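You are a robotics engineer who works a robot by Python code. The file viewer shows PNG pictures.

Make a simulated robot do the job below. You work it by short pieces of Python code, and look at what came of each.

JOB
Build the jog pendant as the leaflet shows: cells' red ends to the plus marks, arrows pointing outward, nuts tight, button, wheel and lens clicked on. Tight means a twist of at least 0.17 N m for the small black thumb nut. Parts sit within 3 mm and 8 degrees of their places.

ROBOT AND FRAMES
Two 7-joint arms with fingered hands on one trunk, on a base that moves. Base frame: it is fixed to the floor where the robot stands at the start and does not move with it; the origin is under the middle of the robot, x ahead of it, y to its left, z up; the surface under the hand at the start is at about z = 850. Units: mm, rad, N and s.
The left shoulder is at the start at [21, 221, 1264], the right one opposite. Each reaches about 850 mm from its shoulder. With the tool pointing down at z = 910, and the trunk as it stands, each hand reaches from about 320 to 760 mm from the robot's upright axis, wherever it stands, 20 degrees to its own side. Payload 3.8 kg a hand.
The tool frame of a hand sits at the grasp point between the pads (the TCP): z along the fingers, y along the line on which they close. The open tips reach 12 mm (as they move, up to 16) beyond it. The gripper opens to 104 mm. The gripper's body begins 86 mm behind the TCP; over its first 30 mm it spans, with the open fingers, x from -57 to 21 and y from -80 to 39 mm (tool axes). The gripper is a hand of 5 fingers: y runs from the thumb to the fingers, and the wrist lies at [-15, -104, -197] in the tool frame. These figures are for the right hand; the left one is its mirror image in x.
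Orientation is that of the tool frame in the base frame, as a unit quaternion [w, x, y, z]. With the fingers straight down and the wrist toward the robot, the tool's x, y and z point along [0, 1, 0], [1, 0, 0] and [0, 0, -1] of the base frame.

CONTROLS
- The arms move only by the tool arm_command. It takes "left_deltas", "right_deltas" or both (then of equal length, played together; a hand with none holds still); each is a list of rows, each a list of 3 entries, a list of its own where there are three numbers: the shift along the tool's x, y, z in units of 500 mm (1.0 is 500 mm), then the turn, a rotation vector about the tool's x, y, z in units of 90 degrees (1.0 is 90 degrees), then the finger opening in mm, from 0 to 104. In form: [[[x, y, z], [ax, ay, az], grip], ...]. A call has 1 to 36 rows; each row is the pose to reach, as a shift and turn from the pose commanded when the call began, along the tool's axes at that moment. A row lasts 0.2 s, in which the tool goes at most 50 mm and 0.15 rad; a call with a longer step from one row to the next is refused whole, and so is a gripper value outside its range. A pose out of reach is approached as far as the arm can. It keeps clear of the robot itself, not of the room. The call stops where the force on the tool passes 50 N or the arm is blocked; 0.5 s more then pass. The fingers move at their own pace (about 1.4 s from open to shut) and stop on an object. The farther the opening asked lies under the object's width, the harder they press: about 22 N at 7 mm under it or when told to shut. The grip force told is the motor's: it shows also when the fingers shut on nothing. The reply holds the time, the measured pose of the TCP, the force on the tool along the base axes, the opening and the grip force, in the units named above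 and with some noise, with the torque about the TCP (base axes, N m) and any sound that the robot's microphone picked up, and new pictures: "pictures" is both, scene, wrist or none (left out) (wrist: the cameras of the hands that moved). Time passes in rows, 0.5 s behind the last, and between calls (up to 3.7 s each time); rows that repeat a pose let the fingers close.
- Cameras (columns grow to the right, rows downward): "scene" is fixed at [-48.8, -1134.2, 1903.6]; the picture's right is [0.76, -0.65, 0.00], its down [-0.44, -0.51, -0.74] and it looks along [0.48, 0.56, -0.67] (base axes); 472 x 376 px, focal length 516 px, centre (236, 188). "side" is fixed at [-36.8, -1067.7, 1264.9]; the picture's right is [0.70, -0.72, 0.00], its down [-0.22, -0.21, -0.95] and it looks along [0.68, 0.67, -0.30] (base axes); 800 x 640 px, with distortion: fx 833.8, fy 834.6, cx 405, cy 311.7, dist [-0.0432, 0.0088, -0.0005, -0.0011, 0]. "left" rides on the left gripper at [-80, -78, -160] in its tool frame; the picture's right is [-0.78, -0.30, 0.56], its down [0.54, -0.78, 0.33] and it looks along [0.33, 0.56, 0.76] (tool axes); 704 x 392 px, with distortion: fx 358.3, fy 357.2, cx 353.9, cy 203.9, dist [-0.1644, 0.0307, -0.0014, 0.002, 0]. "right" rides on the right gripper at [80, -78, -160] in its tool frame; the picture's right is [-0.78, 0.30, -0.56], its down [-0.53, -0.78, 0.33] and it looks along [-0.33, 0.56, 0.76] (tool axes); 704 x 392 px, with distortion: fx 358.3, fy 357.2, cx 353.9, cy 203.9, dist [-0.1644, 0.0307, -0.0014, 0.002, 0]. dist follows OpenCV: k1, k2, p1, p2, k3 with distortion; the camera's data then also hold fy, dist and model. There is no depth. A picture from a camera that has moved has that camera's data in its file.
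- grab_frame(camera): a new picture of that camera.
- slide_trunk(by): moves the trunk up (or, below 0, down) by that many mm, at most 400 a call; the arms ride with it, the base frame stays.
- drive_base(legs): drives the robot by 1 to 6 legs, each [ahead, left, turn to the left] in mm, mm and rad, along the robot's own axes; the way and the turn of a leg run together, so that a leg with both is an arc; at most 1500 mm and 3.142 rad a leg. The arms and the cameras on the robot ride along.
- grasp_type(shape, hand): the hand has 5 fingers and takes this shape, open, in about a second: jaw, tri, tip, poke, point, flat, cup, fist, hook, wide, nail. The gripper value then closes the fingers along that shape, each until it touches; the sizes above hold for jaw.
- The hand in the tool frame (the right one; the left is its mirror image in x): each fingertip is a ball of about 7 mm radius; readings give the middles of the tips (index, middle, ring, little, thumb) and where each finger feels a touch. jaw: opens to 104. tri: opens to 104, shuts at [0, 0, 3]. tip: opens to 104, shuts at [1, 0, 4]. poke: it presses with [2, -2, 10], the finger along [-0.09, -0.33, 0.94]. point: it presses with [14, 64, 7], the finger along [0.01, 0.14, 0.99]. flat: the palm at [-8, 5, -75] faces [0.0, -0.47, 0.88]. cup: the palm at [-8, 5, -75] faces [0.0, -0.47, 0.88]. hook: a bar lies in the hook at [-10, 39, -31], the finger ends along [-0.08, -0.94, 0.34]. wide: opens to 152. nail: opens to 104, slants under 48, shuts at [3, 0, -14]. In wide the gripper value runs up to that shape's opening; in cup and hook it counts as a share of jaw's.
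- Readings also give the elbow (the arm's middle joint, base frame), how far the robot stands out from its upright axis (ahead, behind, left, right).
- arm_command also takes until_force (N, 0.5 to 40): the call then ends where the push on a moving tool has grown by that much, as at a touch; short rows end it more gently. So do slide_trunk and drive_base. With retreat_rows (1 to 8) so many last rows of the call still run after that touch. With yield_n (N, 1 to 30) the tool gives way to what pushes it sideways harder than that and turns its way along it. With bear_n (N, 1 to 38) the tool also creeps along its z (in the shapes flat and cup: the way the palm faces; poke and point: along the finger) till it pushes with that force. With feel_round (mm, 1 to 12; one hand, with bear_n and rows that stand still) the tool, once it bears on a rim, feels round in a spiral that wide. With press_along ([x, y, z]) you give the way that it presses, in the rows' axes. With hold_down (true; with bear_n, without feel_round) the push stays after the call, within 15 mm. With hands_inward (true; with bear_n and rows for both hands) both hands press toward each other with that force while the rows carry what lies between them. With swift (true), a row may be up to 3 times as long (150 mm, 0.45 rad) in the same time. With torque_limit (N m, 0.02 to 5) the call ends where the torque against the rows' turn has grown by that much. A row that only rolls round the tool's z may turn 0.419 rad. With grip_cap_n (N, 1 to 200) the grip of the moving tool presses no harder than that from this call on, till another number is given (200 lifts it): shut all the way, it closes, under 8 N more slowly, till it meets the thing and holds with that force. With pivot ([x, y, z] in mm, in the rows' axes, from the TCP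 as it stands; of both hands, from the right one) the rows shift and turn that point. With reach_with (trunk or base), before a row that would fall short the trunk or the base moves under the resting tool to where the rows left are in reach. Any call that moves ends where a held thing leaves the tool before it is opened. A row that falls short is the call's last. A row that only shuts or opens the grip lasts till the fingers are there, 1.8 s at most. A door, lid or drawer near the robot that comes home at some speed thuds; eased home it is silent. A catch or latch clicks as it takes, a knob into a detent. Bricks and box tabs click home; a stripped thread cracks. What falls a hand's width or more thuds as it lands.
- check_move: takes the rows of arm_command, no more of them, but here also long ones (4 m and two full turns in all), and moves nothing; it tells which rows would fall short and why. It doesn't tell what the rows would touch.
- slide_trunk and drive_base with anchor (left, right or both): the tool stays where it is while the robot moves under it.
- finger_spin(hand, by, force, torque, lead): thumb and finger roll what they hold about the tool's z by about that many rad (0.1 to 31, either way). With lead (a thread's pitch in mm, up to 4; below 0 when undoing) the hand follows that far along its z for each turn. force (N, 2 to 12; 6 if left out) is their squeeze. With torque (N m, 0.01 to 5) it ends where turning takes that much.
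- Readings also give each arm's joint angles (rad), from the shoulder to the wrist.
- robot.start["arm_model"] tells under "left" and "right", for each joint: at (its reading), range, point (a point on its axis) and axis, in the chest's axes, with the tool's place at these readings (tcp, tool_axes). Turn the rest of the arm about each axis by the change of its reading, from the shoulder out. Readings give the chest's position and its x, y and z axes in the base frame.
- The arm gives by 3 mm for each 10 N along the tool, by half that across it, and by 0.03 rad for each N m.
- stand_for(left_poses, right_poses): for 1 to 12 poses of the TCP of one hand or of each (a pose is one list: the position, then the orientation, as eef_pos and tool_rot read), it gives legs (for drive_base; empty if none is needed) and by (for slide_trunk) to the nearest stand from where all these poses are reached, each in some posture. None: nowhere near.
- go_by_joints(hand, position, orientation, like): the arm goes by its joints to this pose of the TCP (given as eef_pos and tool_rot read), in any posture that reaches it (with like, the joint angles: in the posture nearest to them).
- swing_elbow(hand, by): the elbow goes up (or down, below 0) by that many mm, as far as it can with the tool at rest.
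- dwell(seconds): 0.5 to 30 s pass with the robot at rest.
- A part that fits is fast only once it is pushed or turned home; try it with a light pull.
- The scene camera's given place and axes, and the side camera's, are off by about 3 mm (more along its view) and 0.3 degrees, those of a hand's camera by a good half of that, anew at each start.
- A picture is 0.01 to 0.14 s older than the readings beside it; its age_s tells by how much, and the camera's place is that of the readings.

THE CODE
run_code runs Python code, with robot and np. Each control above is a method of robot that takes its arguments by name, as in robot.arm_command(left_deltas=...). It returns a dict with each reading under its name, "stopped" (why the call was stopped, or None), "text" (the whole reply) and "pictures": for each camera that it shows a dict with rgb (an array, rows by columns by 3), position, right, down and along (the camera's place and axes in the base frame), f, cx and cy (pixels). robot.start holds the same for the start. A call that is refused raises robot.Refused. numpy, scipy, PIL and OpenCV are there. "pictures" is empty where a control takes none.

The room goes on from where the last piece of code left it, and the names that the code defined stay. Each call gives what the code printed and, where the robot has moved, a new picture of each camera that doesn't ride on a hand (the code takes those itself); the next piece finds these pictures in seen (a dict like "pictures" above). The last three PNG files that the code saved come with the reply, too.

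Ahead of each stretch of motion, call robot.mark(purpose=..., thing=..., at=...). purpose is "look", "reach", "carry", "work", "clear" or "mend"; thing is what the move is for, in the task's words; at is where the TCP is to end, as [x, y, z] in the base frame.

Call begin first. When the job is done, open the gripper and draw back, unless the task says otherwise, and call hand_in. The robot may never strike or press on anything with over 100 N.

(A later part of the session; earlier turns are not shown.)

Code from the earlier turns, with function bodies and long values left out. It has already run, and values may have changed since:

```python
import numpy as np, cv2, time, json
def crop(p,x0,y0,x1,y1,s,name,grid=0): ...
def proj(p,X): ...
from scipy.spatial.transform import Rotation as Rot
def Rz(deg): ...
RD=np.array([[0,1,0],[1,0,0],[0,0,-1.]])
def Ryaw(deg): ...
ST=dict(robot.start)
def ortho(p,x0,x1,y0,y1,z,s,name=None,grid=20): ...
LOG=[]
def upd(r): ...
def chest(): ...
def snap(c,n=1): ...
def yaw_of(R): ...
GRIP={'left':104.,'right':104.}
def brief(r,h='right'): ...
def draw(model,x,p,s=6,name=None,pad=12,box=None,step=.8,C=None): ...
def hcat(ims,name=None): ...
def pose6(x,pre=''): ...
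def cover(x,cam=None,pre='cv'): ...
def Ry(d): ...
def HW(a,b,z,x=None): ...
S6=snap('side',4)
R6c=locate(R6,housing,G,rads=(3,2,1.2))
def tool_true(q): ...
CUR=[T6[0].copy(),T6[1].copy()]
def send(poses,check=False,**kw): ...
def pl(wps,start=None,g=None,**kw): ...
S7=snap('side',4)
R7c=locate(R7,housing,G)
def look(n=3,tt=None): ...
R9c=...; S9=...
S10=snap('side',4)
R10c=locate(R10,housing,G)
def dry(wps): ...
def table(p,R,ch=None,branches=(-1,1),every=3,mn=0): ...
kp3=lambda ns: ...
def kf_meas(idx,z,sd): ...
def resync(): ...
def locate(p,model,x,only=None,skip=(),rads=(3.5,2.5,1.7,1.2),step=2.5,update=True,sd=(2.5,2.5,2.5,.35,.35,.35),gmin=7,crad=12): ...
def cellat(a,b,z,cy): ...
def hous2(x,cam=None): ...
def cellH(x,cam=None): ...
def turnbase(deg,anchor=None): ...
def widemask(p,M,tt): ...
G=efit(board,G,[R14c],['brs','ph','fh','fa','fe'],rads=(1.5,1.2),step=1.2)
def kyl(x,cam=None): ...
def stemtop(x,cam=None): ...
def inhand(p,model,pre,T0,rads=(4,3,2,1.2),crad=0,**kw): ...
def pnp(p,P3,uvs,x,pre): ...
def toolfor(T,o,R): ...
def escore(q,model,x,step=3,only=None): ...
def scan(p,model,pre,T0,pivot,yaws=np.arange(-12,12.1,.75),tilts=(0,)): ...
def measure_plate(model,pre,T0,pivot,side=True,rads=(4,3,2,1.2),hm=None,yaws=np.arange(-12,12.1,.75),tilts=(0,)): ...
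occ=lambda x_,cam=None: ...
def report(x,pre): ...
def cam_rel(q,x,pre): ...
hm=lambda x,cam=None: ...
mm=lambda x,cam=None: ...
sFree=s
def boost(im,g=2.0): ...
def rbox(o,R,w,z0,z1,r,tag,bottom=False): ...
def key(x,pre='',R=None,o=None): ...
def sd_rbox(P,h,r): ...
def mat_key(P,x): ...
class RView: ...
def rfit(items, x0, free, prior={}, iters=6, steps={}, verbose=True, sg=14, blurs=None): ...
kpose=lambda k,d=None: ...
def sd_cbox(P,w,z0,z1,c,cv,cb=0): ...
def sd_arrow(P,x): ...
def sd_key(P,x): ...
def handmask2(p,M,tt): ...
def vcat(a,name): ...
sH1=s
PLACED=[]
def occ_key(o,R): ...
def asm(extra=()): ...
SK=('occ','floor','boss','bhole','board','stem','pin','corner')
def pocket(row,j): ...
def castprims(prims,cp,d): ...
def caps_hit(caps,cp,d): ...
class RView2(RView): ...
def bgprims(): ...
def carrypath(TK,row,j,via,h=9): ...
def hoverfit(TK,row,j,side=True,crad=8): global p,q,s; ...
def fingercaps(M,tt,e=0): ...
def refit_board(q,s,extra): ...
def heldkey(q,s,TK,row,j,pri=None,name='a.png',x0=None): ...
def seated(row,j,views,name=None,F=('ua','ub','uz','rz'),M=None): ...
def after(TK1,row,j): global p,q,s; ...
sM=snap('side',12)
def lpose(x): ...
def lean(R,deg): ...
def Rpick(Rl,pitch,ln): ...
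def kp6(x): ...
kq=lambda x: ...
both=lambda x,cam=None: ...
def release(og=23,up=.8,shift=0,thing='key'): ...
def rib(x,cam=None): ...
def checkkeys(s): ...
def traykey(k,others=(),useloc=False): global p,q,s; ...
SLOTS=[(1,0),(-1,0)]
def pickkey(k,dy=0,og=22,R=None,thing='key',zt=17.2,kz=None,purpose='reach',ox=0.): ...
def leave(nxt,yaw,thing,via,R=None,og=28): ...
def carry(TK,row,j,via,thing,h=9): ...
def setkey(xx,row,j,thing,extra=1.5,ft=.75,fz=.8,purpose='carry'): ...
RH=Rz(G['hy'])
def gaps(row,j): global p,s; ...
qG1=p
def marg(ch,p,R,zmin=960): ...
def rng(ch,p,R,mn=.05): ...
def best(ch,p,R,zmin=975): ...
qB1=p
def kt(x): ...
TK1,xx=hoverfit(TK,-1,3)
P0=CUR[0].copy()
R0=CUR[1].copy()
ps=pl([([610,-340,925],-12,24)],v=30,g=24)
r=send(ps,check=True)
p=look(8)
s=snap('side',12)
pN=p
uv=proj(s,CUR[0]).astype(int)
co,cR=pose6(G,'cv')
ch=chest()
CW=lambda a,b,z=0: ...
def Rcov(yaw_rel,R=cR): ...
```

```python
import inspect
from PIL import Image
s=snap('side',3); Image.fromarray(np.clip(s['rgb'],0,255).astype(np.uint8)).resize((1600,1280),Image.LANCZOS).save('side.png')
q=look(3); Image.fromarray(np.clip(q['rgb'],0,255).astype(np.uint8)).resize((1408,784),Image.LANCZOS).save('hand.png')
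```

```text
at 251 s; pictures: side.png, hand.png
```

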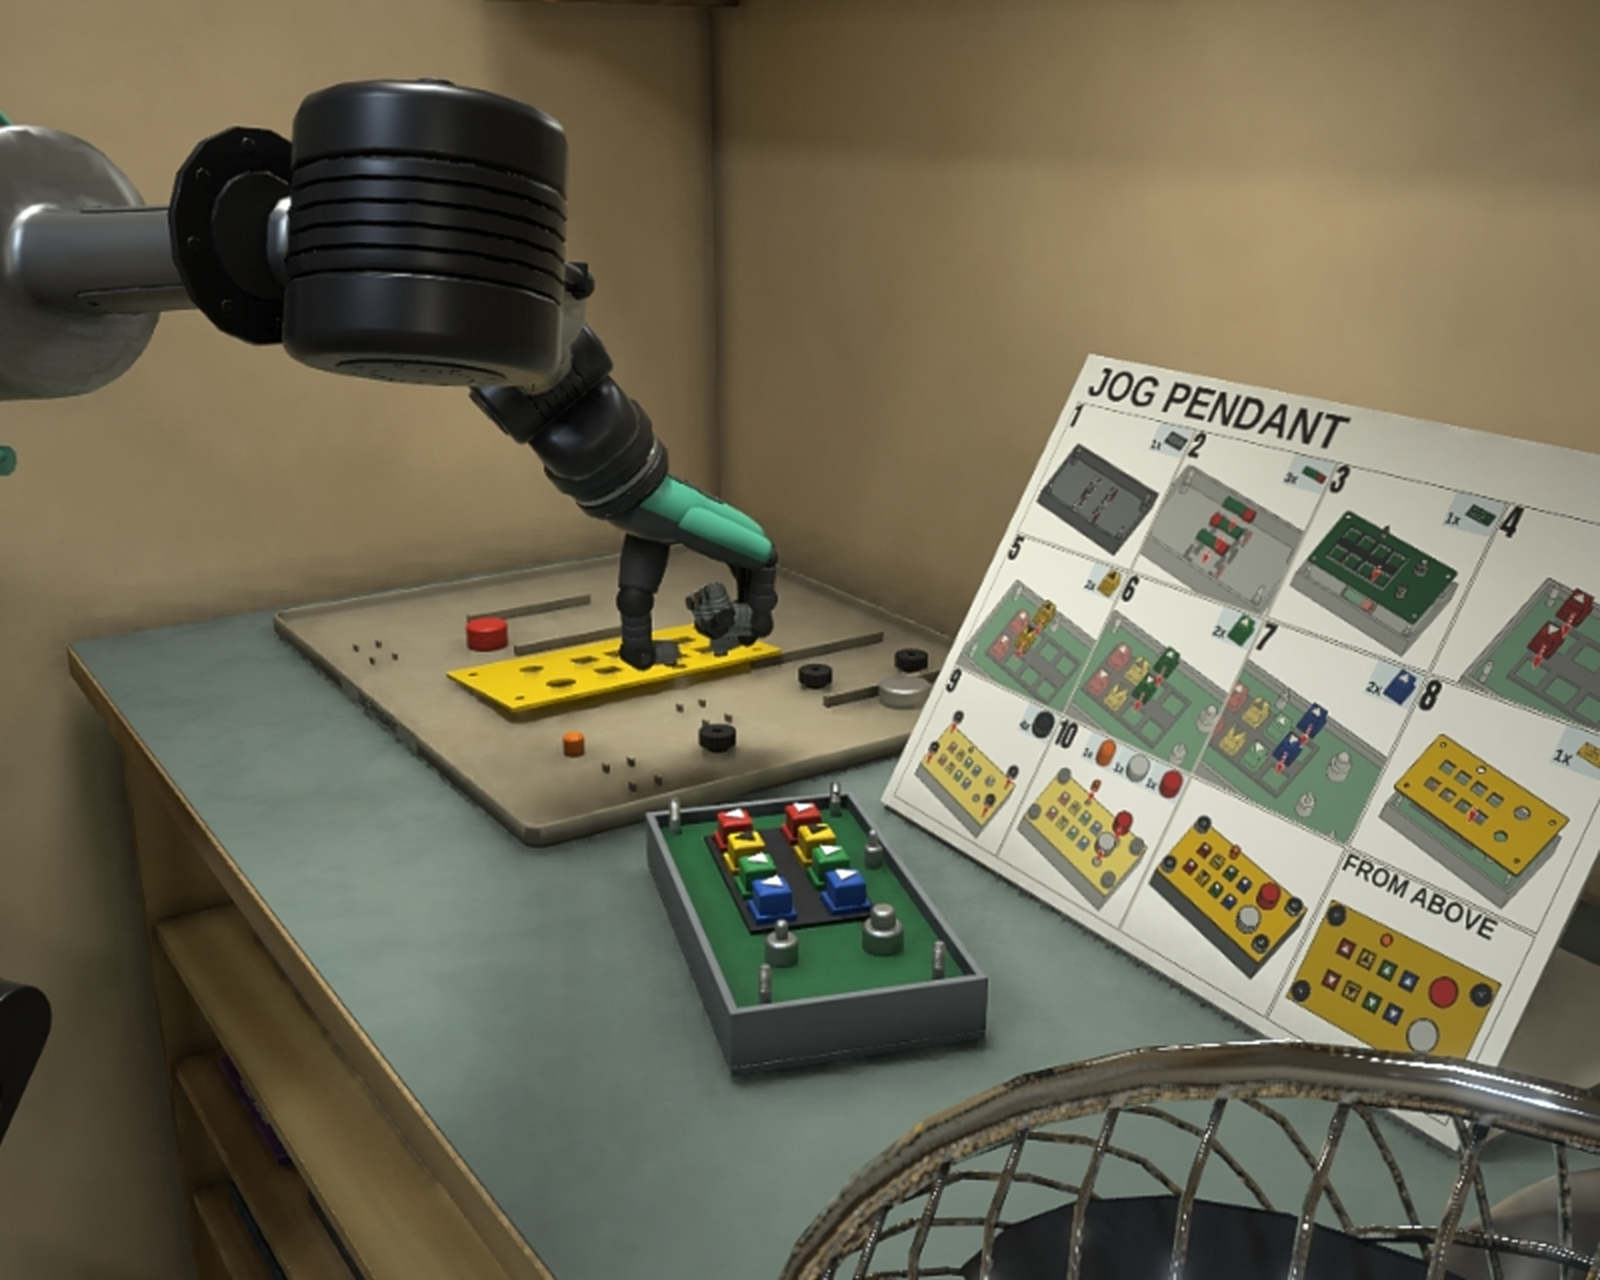

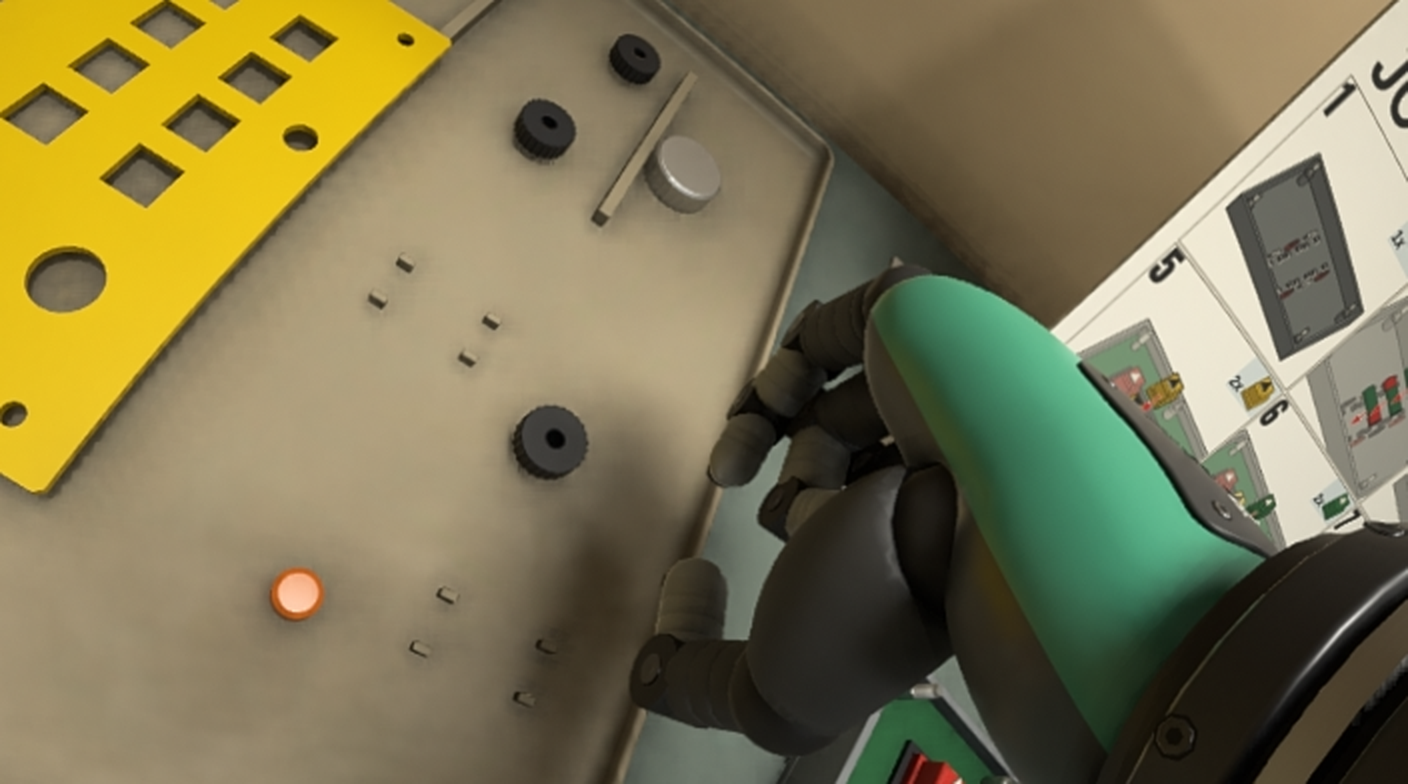

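```python
for L in LOG:
    if L.get('right_shape') in('tri','wide'):
        print(L['time_s'],L['right_shape'],'w',L['right_grip_width'],'gf',L['right_grip_force'],'pos',L['right_eef_pos'],'F',L['right_force'],L['right_fingertips'],L.get('right_touch'),L.get('stopped'))
print()
seenw=set()
for L in LOG:
    if L.get('right_shape')=='tip' and L['right_grip_force']<1 and round(L['right_grip_width']/2) not in seenw:
        seenw.add(round(L['right_grip_width']/2)); print(L['right_grip_width'],L['right_fingertips'])
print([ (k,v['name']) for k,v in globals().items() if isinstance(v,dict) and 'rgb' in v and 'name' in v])
```

```text
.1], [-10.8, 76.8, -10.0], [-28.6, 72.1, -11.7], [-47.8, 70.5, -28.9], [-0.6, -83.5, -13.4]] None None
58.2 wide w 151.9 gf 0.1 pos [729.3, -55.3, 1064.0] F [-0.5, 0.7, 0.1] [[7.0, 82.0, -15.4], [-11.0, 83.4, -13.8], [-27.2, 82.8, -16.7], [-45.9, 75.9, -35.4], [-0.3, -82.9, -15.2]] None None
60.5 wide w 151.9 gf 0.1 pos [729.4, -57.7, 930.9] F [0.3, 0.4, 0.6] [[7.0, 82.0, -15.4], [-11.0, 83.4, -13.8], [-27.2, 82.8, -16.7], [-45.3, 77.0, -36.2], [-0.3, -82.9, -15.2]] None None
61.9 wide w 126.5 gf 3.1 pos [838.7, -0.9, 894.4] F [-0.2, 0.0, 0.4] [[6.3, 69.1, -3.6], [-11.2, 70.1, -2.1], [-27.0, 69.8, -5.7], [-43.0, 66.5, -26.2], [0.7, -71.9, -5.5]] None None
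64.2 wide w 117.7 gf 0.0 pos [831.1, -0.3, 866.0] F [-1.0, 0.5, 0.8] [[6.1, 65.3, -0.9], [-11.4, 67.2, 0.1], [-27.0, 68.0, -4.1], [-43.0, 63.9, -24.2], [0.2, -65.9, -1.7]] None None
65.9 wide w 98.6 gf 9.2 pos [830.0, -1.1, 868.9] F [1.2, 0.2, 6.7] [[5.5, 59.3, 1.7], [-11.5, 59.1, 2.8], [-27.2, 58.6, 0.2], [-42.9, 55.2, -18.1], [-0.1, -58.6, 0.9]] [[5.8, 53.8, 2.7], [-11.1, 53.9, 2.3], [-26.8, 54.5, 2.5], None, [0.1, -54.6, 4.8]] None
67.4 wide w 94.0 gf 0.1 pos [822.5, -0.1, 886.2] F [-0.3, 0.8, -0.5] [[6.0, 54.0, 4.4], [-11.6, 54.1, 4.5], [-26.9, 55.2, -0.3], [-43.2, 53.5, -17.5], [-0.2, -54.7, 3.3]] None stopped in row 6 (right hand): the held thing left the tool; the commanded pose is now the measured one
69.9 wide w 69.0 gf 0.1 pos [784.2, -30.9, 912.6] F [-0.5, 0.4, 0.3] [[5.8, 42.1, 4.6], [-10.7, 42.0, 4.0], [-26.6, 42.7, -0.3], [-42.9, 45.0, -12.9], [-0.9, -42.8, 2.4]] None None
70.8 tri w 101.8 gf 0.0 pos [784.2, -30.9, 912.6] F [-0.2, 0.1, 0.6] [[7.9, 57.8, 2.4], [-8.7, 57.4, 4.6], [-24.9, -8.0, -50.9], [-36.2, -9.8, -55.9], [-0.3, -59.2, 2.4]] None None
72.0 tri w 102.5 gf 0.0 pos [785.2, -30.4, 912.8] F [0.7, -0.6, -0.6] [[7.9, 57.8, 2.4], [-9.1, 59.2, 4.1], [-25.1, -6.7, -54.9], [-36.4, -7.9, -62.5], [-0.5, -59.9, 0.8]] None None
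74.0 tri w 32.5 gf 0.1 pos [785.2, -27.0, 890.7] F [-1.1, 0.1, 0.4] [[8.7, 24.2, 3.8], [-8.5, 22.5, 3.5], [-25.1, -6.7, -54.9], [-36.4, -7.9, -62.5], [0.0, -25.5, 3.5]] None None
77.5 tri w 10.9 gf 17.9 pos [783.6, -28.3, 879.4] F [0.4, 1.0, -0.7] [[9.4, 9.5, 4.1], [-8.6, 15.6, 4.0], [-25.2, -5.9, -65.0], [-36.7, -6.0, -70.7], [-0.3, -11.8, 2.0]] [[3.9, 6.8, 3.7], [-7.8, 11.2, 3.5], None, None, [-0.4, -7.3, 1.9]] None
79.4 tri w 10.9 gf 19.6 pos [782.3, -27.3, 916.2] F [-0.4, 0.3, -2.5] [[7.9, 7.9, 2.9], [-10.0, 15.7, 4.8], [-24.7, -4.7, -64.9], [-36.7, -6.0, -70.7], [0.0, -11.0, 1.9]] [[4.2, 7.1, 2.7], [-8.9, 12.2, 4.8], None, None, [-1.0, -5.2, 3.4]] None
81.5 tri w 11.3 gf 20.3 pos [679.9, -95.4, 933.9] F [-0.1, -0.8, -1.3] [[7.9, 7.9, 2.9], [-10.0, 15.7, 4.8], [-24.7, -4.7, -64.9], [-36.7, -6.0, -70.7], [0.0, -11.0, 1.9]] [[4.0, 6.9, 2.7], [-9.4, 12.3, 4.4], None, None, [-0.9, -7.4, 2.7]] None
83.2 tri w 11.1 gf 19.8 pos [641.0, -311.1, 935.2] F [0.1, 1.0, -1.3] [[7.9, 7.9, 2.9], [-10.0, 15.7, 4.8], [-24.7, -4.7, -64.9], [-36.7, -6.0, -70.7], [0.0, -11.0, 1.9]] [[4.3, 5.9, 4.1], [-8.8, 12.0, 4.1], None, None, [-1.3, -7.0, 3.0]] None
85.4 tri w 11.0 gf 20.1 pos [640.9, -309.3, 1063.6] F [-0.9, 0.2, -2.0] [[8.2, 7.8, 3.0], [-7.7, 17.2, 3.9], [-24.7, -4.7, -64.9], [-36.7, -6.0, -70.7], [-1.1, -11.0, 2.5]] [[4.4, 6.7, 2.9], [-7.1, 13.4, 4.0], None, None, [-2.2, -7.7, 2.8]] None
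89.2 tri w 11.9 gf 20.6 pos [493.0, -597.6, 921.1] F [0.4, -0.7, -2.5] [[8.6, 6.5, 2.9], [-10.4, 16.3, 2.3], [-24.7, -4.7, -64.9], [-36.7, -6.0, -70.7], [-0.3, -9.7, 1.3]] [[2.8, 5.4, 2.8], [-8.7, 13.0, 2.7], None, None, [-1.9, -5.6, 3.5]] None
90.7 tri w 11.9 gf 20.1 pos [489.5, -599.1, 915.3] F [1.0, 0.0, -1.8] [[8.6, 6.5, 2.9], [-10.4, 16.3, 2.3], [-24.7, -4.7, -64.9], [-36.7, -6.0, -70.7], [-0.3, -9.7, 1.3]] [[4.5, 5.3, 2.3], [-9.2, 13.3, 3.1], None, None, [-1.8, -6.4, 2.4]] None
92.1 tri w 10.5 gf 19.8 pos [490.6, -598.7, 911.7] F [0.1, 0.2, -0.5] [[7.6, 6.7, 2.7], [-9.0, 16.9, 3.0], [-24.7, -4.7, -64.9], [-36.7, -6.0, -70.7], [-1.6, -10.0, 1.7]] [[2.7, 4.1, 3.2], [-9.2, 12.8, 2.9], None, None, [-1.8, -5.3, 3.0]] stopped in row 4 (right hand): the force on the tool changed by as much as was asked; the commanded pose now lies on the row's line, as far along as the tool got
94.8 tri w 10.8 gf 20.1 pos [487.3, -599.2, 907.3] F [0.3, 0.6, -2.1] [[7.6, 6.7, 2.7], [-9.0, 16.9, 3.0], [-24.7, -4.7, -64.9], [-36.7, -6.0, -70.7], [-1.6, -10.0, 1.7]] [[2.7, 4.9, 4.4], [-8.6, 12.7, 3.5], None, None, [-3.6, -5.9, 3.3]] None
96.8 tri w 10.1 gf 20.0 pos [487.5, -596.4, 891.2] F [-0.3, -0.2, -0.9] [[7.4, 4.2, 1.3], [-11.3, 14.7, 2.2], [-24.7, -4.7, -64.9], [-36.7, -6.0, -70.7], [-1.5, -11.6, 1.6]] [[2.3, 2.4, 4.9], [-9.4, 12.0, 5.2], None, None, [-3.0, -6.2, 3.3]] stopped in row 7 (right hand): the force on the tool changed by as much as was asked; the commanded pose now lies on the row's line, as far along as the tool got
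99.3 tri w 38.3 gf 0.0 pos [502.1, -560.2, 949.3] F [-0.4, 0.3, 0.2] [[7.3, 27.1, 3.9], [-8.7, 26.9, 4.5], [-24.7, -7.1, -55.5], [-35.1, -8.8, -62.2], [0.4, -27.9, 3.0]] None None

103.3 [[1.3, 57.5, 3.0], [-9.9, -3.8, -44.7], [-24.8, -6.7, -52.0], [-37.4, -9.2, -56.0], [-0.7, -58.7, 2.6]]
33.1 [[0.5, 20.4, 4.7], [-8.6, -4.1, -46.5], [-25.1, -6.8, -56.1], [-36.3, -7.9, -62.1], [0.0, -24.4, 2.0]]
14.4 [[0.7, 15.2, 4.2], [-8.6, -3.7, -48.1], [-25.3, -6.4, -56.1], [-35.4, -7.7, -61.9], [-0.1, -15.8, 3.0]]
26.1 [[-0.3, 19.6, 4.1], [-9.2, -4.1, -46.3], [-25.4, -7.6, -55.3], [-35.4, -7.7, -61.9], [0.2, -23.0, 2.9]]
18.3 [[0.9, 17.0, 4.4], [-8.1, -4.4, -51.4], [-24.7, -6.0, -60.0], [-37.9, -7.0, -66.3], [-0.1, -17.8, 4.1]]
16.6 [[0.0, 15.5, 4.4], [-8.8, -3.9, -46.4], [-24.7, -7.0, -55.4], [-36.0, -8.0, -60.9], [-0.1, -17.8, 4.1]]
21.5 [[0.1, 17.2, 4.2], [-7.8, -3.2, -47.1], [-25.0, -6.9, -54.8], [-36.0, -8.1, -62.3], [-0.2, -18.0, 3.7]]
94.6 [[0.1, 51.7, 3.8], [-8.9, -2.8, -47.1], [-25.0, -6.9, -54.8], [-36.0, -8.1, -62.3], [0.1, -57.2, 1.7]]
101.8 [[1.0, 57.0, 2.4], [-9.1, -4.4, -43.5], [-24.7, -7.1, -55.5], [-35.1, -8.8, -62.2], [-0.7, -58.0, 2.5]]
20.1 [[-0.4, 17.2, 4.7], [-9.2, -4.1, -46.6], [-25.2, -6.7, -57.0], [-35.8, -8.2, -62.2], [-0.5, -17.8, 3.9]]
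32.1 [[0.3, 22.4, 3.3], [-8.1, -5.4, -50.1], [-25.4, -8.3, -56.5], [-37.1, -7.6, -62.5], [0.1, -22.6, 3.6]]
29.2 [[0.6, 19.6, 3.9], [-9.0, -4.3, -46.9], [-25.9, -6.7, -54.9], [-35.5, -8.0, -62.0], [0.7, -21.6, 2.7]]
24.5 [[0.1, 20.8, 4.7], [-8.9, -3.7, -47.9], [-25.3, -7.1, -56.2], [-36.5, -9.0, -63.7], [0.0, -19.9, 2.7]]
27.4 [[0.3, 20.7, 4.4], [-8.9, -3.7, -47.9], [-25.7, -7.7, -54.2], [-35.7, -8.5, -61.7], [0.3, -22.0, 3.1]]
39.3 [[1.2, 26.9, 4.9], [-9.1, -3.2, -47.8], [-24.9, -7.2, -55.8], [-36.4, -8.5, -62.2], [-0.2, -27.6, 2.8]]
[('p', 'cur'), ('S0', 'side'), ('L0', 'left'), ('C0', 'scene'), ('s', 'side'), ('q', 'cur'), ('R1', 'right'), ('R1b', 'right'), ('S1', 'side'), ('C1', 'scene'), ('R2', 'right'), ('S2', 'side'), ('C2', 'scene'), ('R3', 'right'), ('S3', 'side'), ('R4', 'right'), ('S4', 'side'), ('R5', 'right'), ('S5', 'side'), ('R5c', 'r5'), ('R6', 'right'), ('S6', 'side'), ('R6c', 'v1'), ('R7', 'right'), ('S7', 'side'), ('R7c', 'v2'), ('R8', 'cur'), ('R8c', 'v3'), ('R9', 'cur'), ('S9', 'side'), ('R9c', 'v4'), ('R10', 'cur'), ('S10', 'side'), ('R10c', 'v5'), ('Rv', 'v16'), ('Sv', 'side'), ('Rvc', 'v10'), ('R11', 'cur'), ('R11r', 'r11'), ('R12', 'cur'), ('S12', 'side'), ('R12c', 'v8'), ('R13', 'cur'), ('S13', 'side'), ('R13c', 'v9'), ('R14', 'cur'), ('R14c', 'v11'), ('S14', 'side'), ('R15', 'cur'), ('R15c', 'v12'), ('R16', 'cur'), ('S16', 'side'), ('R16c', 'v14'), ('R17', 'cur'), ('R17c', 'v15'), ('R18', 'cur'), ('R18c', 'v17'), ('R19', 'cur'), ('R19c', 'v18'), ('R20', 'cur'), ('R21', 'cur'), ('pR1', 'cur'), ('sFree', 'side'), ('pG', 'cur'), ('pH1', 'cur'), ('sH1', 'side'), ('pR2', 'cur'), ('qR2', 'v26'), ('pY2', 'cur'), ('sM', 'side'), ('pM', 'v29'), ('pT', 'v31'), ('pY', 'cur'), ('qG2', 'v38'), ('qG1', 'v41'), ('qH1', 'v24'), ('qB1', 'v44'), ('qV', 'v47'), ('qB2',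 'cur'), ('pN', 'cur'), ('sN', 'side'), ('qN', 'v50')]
at 251 s; pictures: none, as the robot has not moved
```

```python
ims=[Image.fromarray(np.clip(x['rgb'],0,255).astype(np.uint8)) for x in (S6,S9,sH1,sM)]
W=Image.new('RGB',(1600,1280))
for i,im in enumerate(ims): W.paste(im,((i%2)*800,(i//2)*640))
W.save('a.png')
```

```text
at 251 s; pictures: a.png
```

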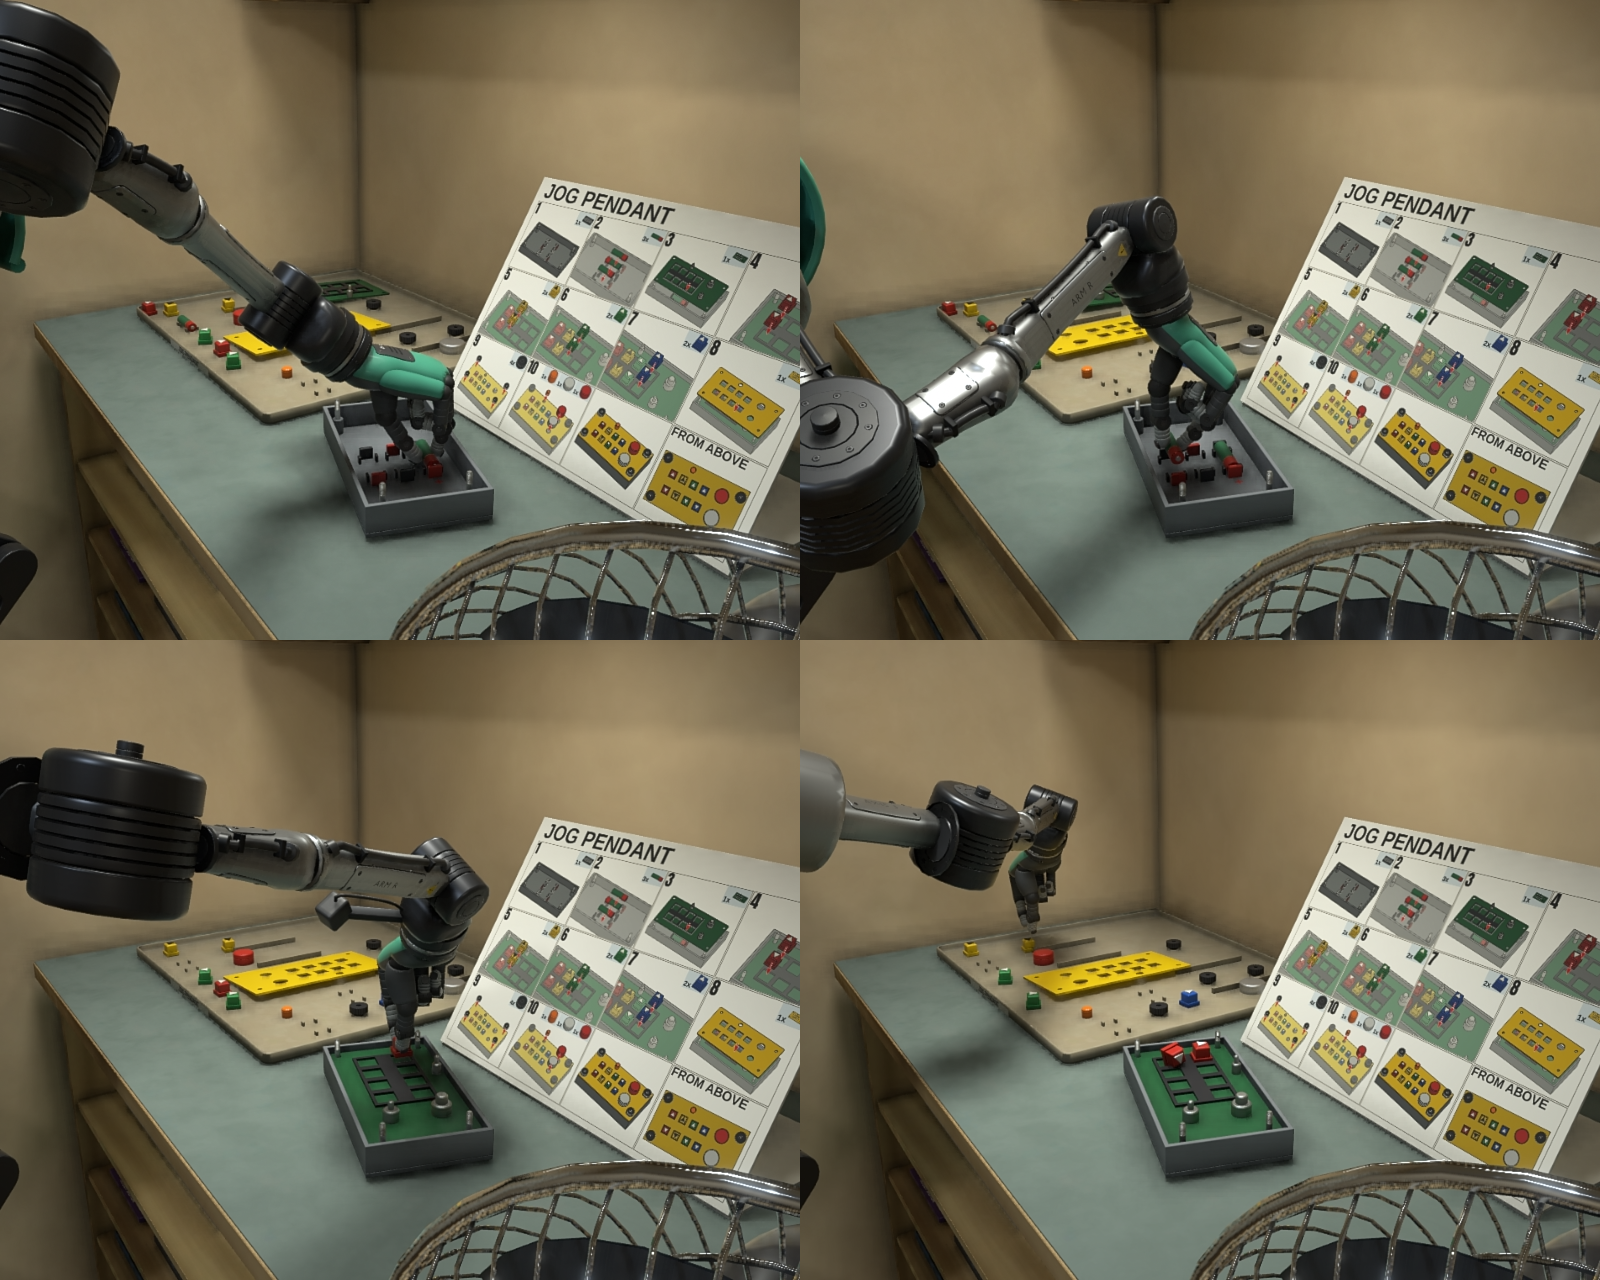

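```python
def planeview(p,o,ex,ey,x0,x1,y0,y1,s,grid=10):
    xs=x0+(np.arange(int((x1-x0)*s))+.5)/s; ys=y0+(np.arange(int((y1-y0)*s))+.5)/s
    X=o+xs[None,:,None]*ex+ys[:,None,None]*ey
    uv=proj(p,X).astype(np.float32); im=cv2.remap(np.clip(p['rgb'],0,255).astype(np.uint8),uv[...,0],uv[...,1],cv2.INTER_CUBIC)
    im=boost(im,1.6).copy()
    for x in range(int(np.ceil(x0/grid)*grid),int(x1)+1,grid):
        for y in range(int(np.ceil(y0/grid)*grid),int(y1)+1,grid):
            cv2.circle(im,(int((x-x0)*s),int((y-y0)*s)),1 if (x or y) else 3,(255,255,0),-1)
    return im
out=[]
for nm in ['qB1','qG2','pT','pG']:
    p_=globals()[nm]; P_,R_=p_.get('T',p_['cur'])[:2]
    out.append(planeview(p_,P_,R_[:,1],R_[:,2],-60,60,-60,25,6))
vcat([hcat(out[:2]),hcat(out[2:])],'a.png')
out=[]
for sn,rn in [(S6,R6c),(S7,R7c),(S9,R9c),(S10,R10c)]:
    P_,R_=tool_true(rn)[:2]; print(P_,yaw_of(R_))
    out.append(planeview(sn,P_,R_[:,1],R_[:,2],-60,60,-60,25,6))
_=vcat([hcat(out[:2]),hcat(out[2:])],'b.png')
```

```text
[ 528.1  -547.69  871.87] -31.168897377097185
[ 528.35 -546.36  913.97] -31.17866903836913
[ 478.8  -518.97  892.2 ] -30.674059053560306
[ 479.14 -518.39  872.71] -31.13444871286488
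at 251 s; pictures: a.png, b.png
```

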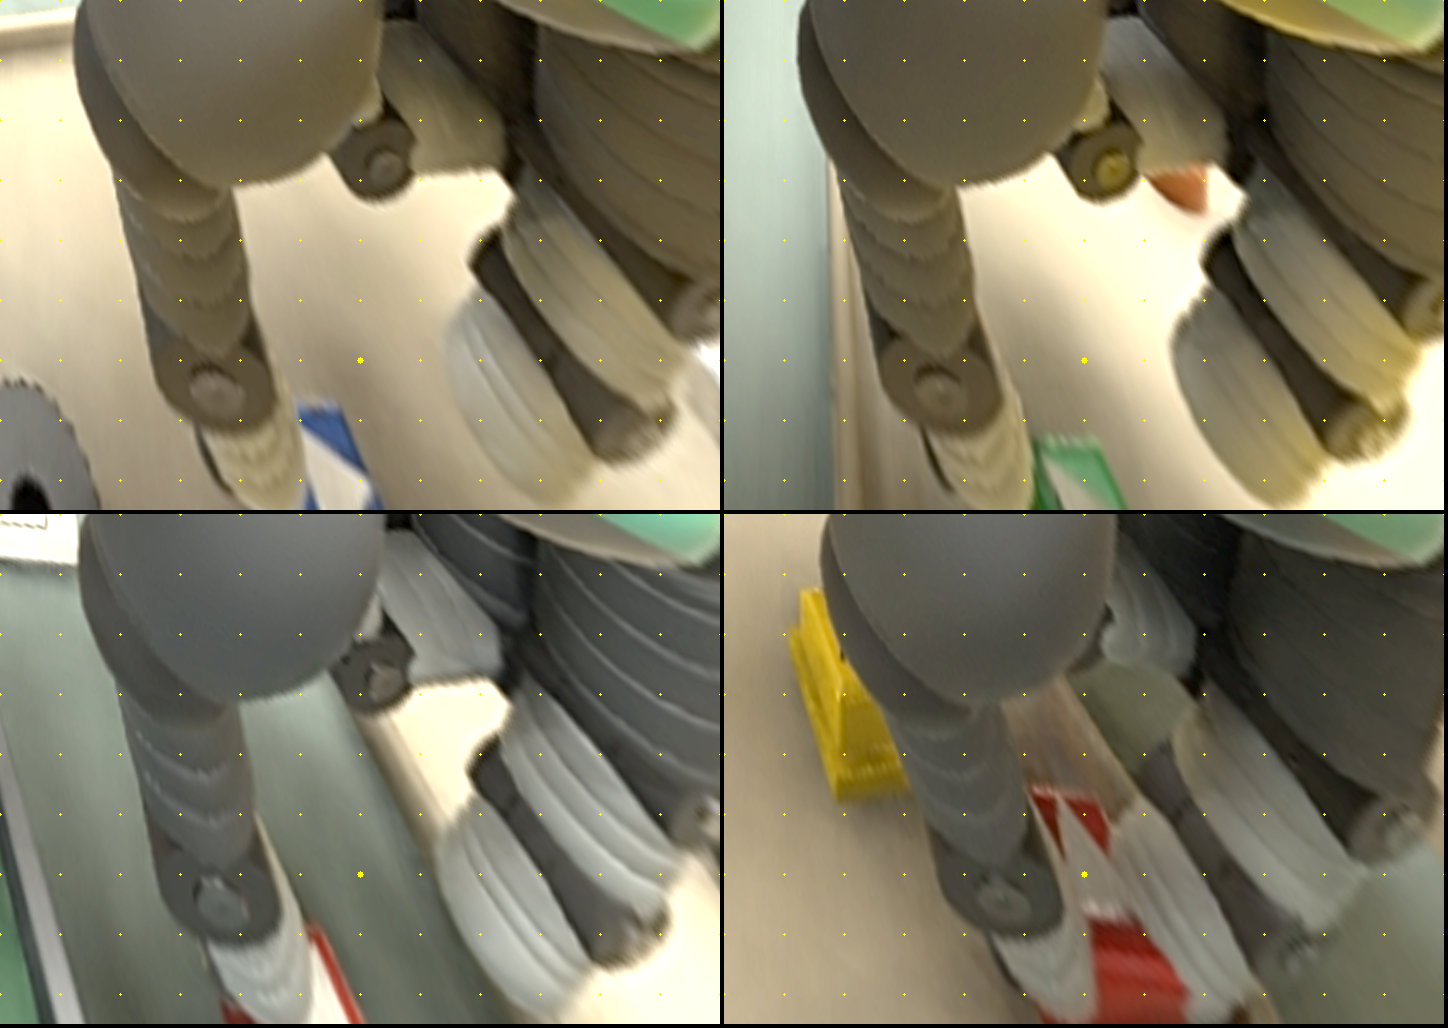

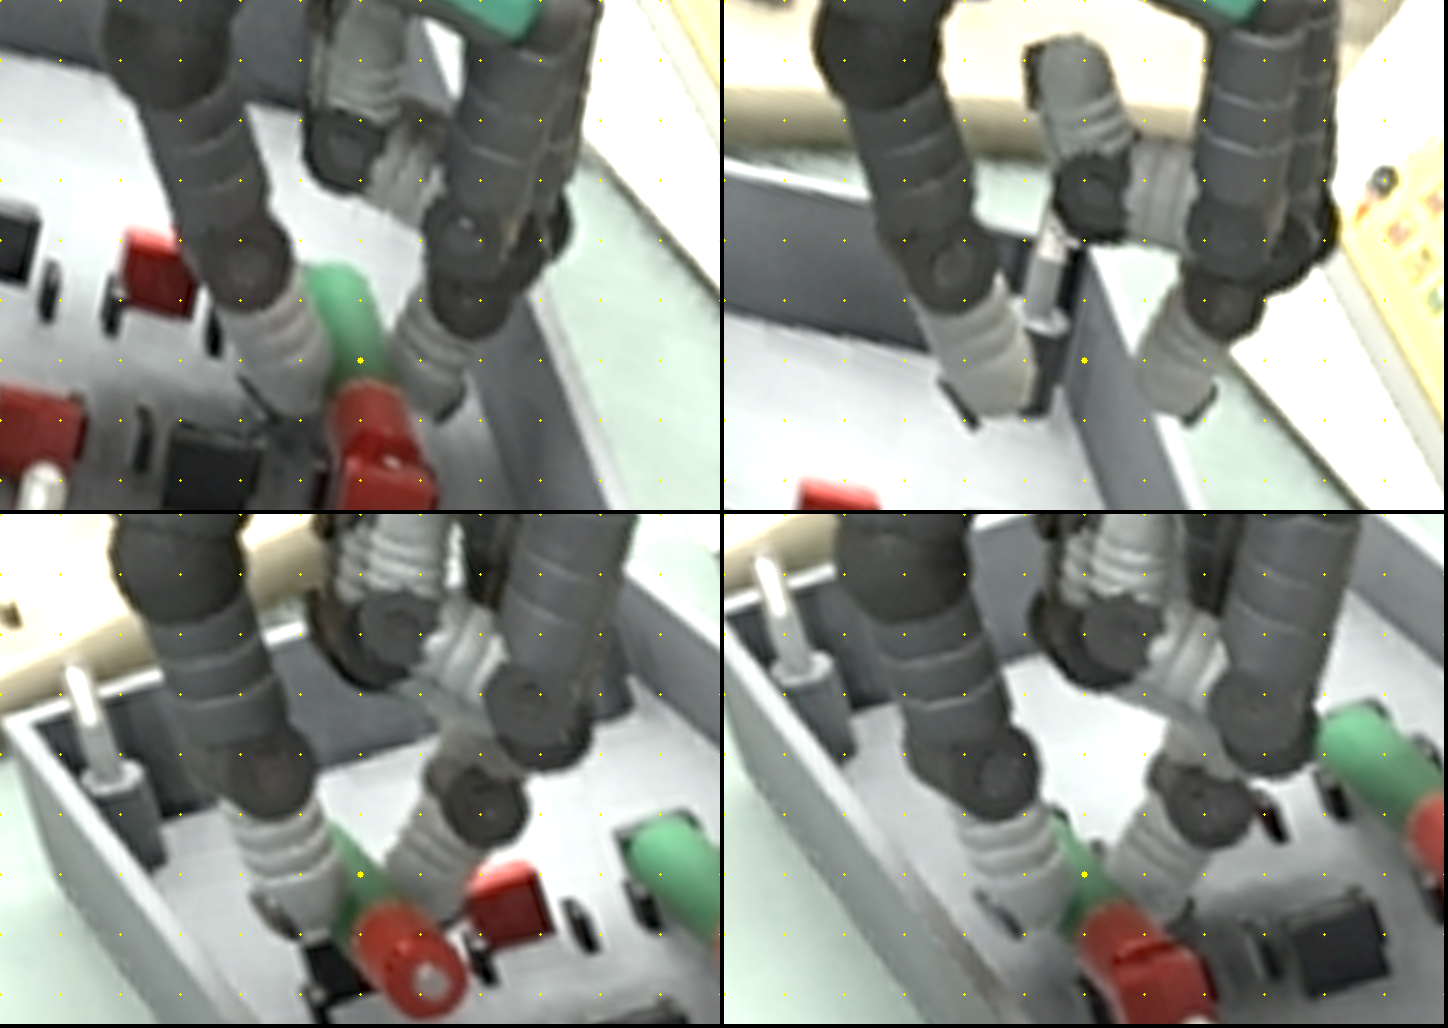

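```python
co,cR=pose6(G,'cv'); Rg=Rcov(0); Pg=CW(44.8,12,1.7); nC=cR[:,2]
print(Pg,yaw_of(Rg),nC)
hov=Pg+nC*24
ps=pl([(np.array([660,-262,935.]),Ryaw(-55),60),(hov+nC*22,Rg,36),(hov,Rg,33)],rnd=12,g=104)
print(len(ps)); print(dry(ps))
Rp=Rcov(0,RH@Ry(-7)); Pp=HW(44.5,12,912)
print(dry([(hov,Rg),(Pg,Rg),(Pg+[0,0,60],Rg),([590,-300,935],Ryaw(-70)),([530,-450,935],Rcov(0,RH@Rz(-10)@Ry(-5))),(Pp+[0,0,20],Rp),(Pp,Rp)]))
ch=chest()
for P_,R_ in[(hov,Rg),(Pg,Rg),(Pp,Rp),(Pp,Rcov(0,RH))]: print(rng(ch,P_,R_))
print(ST['right_joint angles'],ST['right_elbow'])
```

```text
[ 704.16 -191.69  869.31] -101.77102965783993 [0.01 0.08 1.  ]
15
every row is in reach
every row is in reach
104-136 m0.25 elz 1171-1229 | -
96-140 m0.27 elz 1142-1219 | -
0-196 m0.29 elz 903-1395 | 72-168 m0.29 elz 1076-1399
0-196 m0.36 elz 909-1399 | 59-172 m0.33 elz 1034-1406
[1.087, 1.784, -1.283, 2.264, 0.815, -1.073, 1.386] [291.7, -563.2, 1216.8]
at 251 s; pictures: scene, side
```

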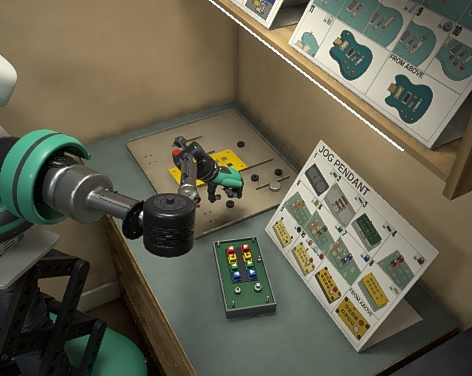

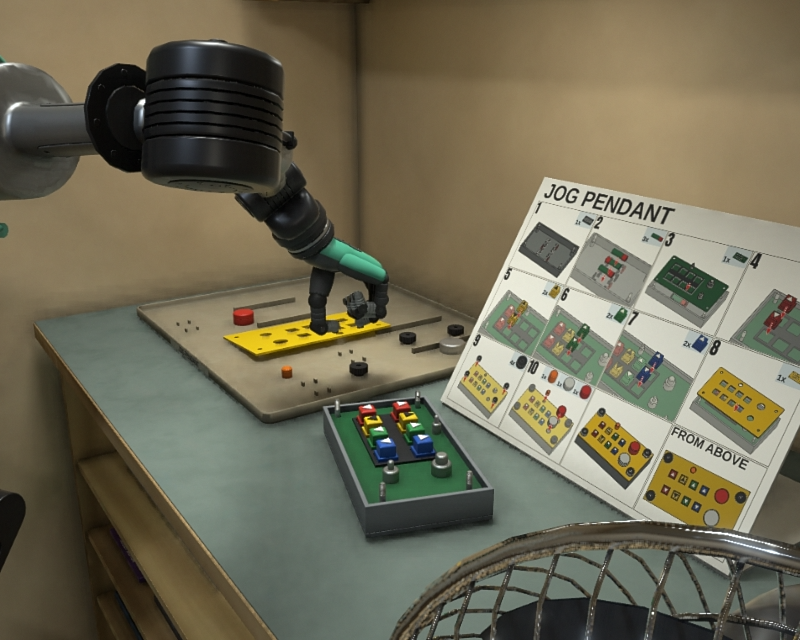

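```python
robot.mark(purpose='reach',thing='yellow cover',at=Pg.round(0).tolist())
r=upd(robot.grasp_type(shape='tri',hand='right')); GRIP['right']=104; brief(r)
ps=pl([(np.array([660,-262,932.]),Ryaw(-55),60),(hov+nC*18,Rg,33),(hov,Rg,33)],rnd=12,g=104)
r=send(ps,check=True); resync()
print(r['right_fingertips'],r['right_touch'])
p=look(3); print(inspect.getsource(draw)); print(SK)
Image.fromarray(p['rgb']).resize((1408,784),Image.LANCZOS).save('hand.png')
```

```text
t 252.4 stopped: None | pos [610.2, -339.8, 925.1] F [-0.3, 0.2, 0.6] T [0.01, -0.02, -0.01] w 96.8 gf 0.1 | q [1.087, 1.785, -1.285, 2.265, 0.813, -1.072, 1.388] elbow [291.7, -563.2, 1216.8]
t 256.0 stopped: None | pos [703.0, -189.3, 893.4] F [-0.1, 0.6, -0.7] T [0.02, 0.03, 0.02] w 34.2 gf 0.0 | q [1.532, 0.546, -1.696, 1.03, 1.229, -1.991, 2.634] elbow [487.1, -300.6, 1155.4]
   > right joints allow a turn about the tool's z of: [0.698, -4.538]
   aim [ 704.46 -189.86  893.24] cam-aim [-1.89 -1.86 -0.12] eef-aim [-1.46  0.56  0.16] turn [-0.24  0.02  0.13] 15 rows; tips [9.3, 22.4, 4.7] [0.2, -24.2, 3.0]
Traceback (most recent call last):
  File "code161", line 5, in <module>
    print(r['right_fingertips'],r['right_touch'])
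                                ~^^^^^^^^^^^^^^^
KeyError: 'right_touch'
at 256 s; pictures: scene, side
```

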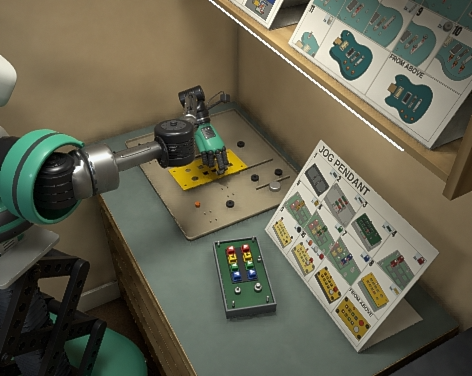

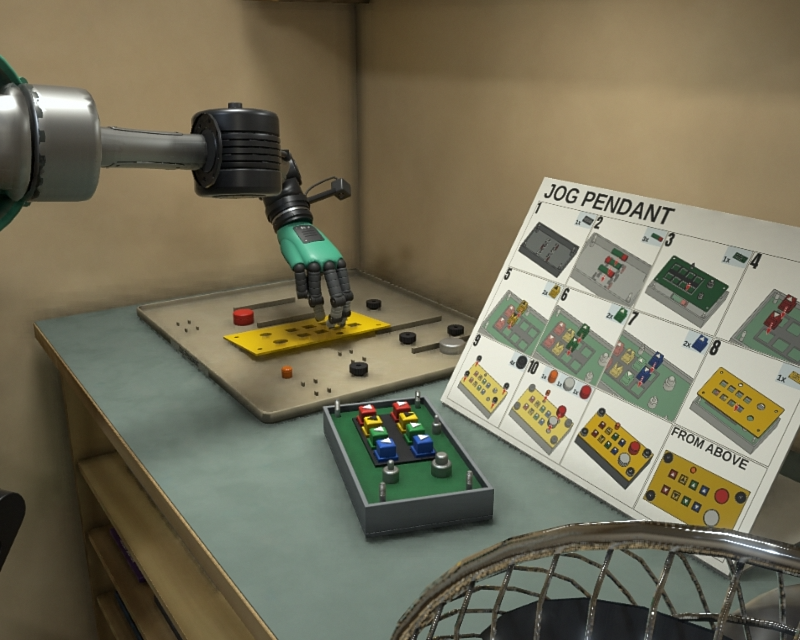

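```python
print(ST['right_fingertips'])
p=look(4); print(SK)
qC=locate(p,cover,G,update=False,crad=8)
inC=lambda X:cR.T@(np.asarray(X)-co)
P_,R_=qC['T'][:2]
for t in np.array(ST['right_fingertips'])[[0,1,4]]: print(inC(P_+R_@t))
print(np.degrees(Rot.from_matrix(cR.T@R_@RD.T).as_rotvec()))
Image.fromarray(p['rgb']).resize((1408,784),Image.LANCZOS).save('hand.png')
```

```text
[[9.3, 22.4, 4.7], [-8.4, 22.5, 2.9], [-25.1, -7.4, -55.1], [-36.3, -7.9, -61.6], [0.2, -24.2, 3.0]]
('occ', 'floor', 'boss', 'bhole', 'board', 'stem', 'pin', 'corner')
 [v51 n=266 e=0.35]
   cal v51 [ 0.4   1.49 -0.47 -0.27 -0.06 -0.18] sd [0.63 0.54 0.24 0.14 0.18 0.1 ]
   true-aim [-0.86  2.34 -0.3 ] turn [ 0.32  0.07 -0.01]
[65.52 19.48 20.67]
[65.63  1.79 22.51]
[18.93 10.38 22.62]
[-0.13  0.28  0.02]
at 256 s; pictures: hand.png
```

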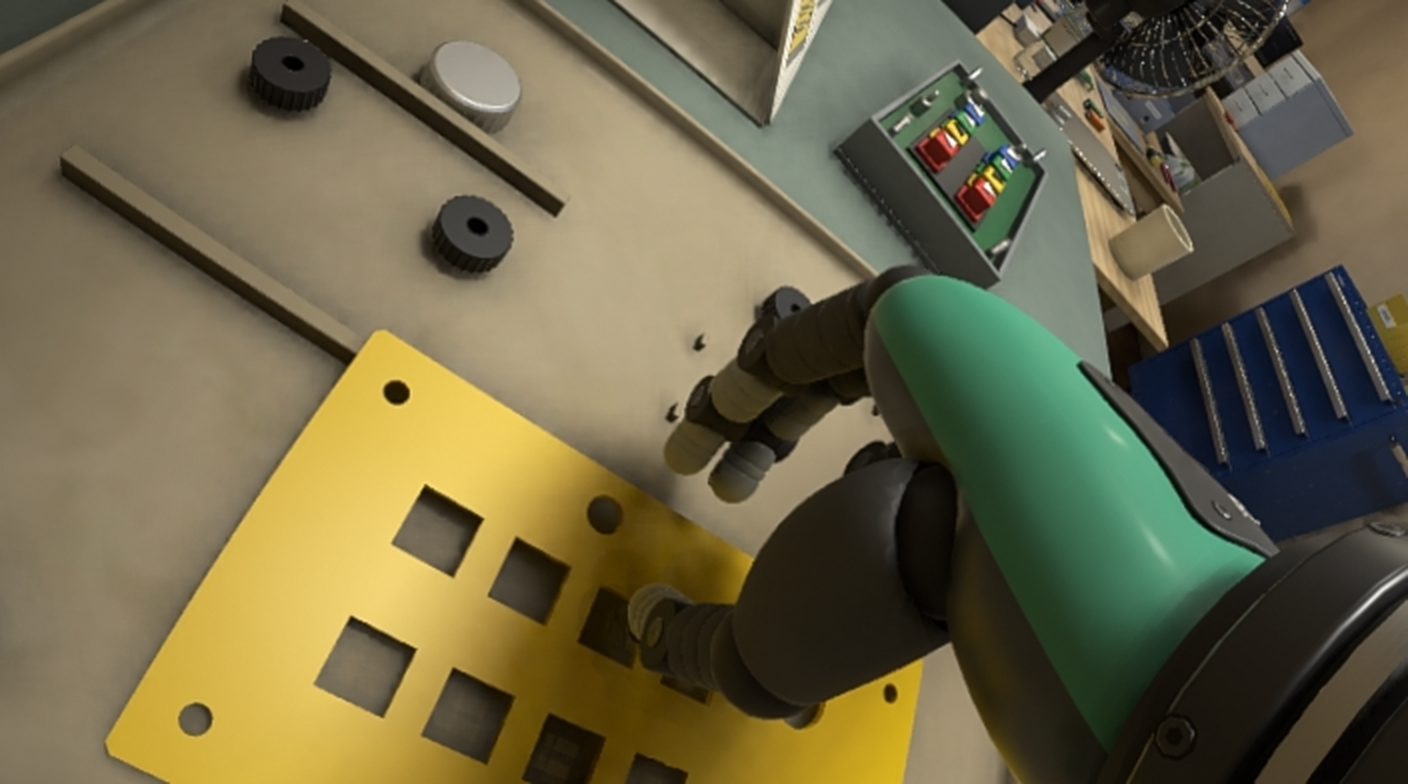

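```python
def tipdraw(q,tips,box,s=8,rads=(7,7,7.5),model=None,x=None):
    c=draw(model,x,q,s,box=box) if model else crop(q,*box,s,'tmp_.jpg').copy()
    c=boost(c,1.3).copy(); P_,R_=q['T'][:2] if 'T' in q else q['cur']
    for t,r_ in zip(tips,rads):
        X=P_+R_@np.array(t); d=X-q['position']; d/=np.linalg.norm(d); e1=np.cross(d,[0,0,1]); e1/=np.linalg.norm(e1); e2=np.cross(d,e1)
        a=np.linspace(0,2*np.pi,40)[:,None]; uv=proj(q,X+r_*(np.cos(a)*e1+np.sin(a)*e2))
        for u in uv: cv2.circle(c,(int((u[0]-box[0]+.5)*s),int((u[1]-box[1]+.5)*s)),1,(255,0,0),-1)
    return c
tt=np.array(ST['right_fingertips'])[[0,1,4]]
Image.fromarray(tipdraw(qC,tt,[270,190,420,360],7,model=cover,x=G)).save('a.png')
g=robot.grab_frame(camera='right'); print(g.keys()); print(g['text'][:1500])
_=draw(cover,G,qC,3,'b.png')
```

```text
dict_keys(['stopped', 'text', 'taken', 'pictures'])
taken
at 256 s; pictures: a.png, b.png
```

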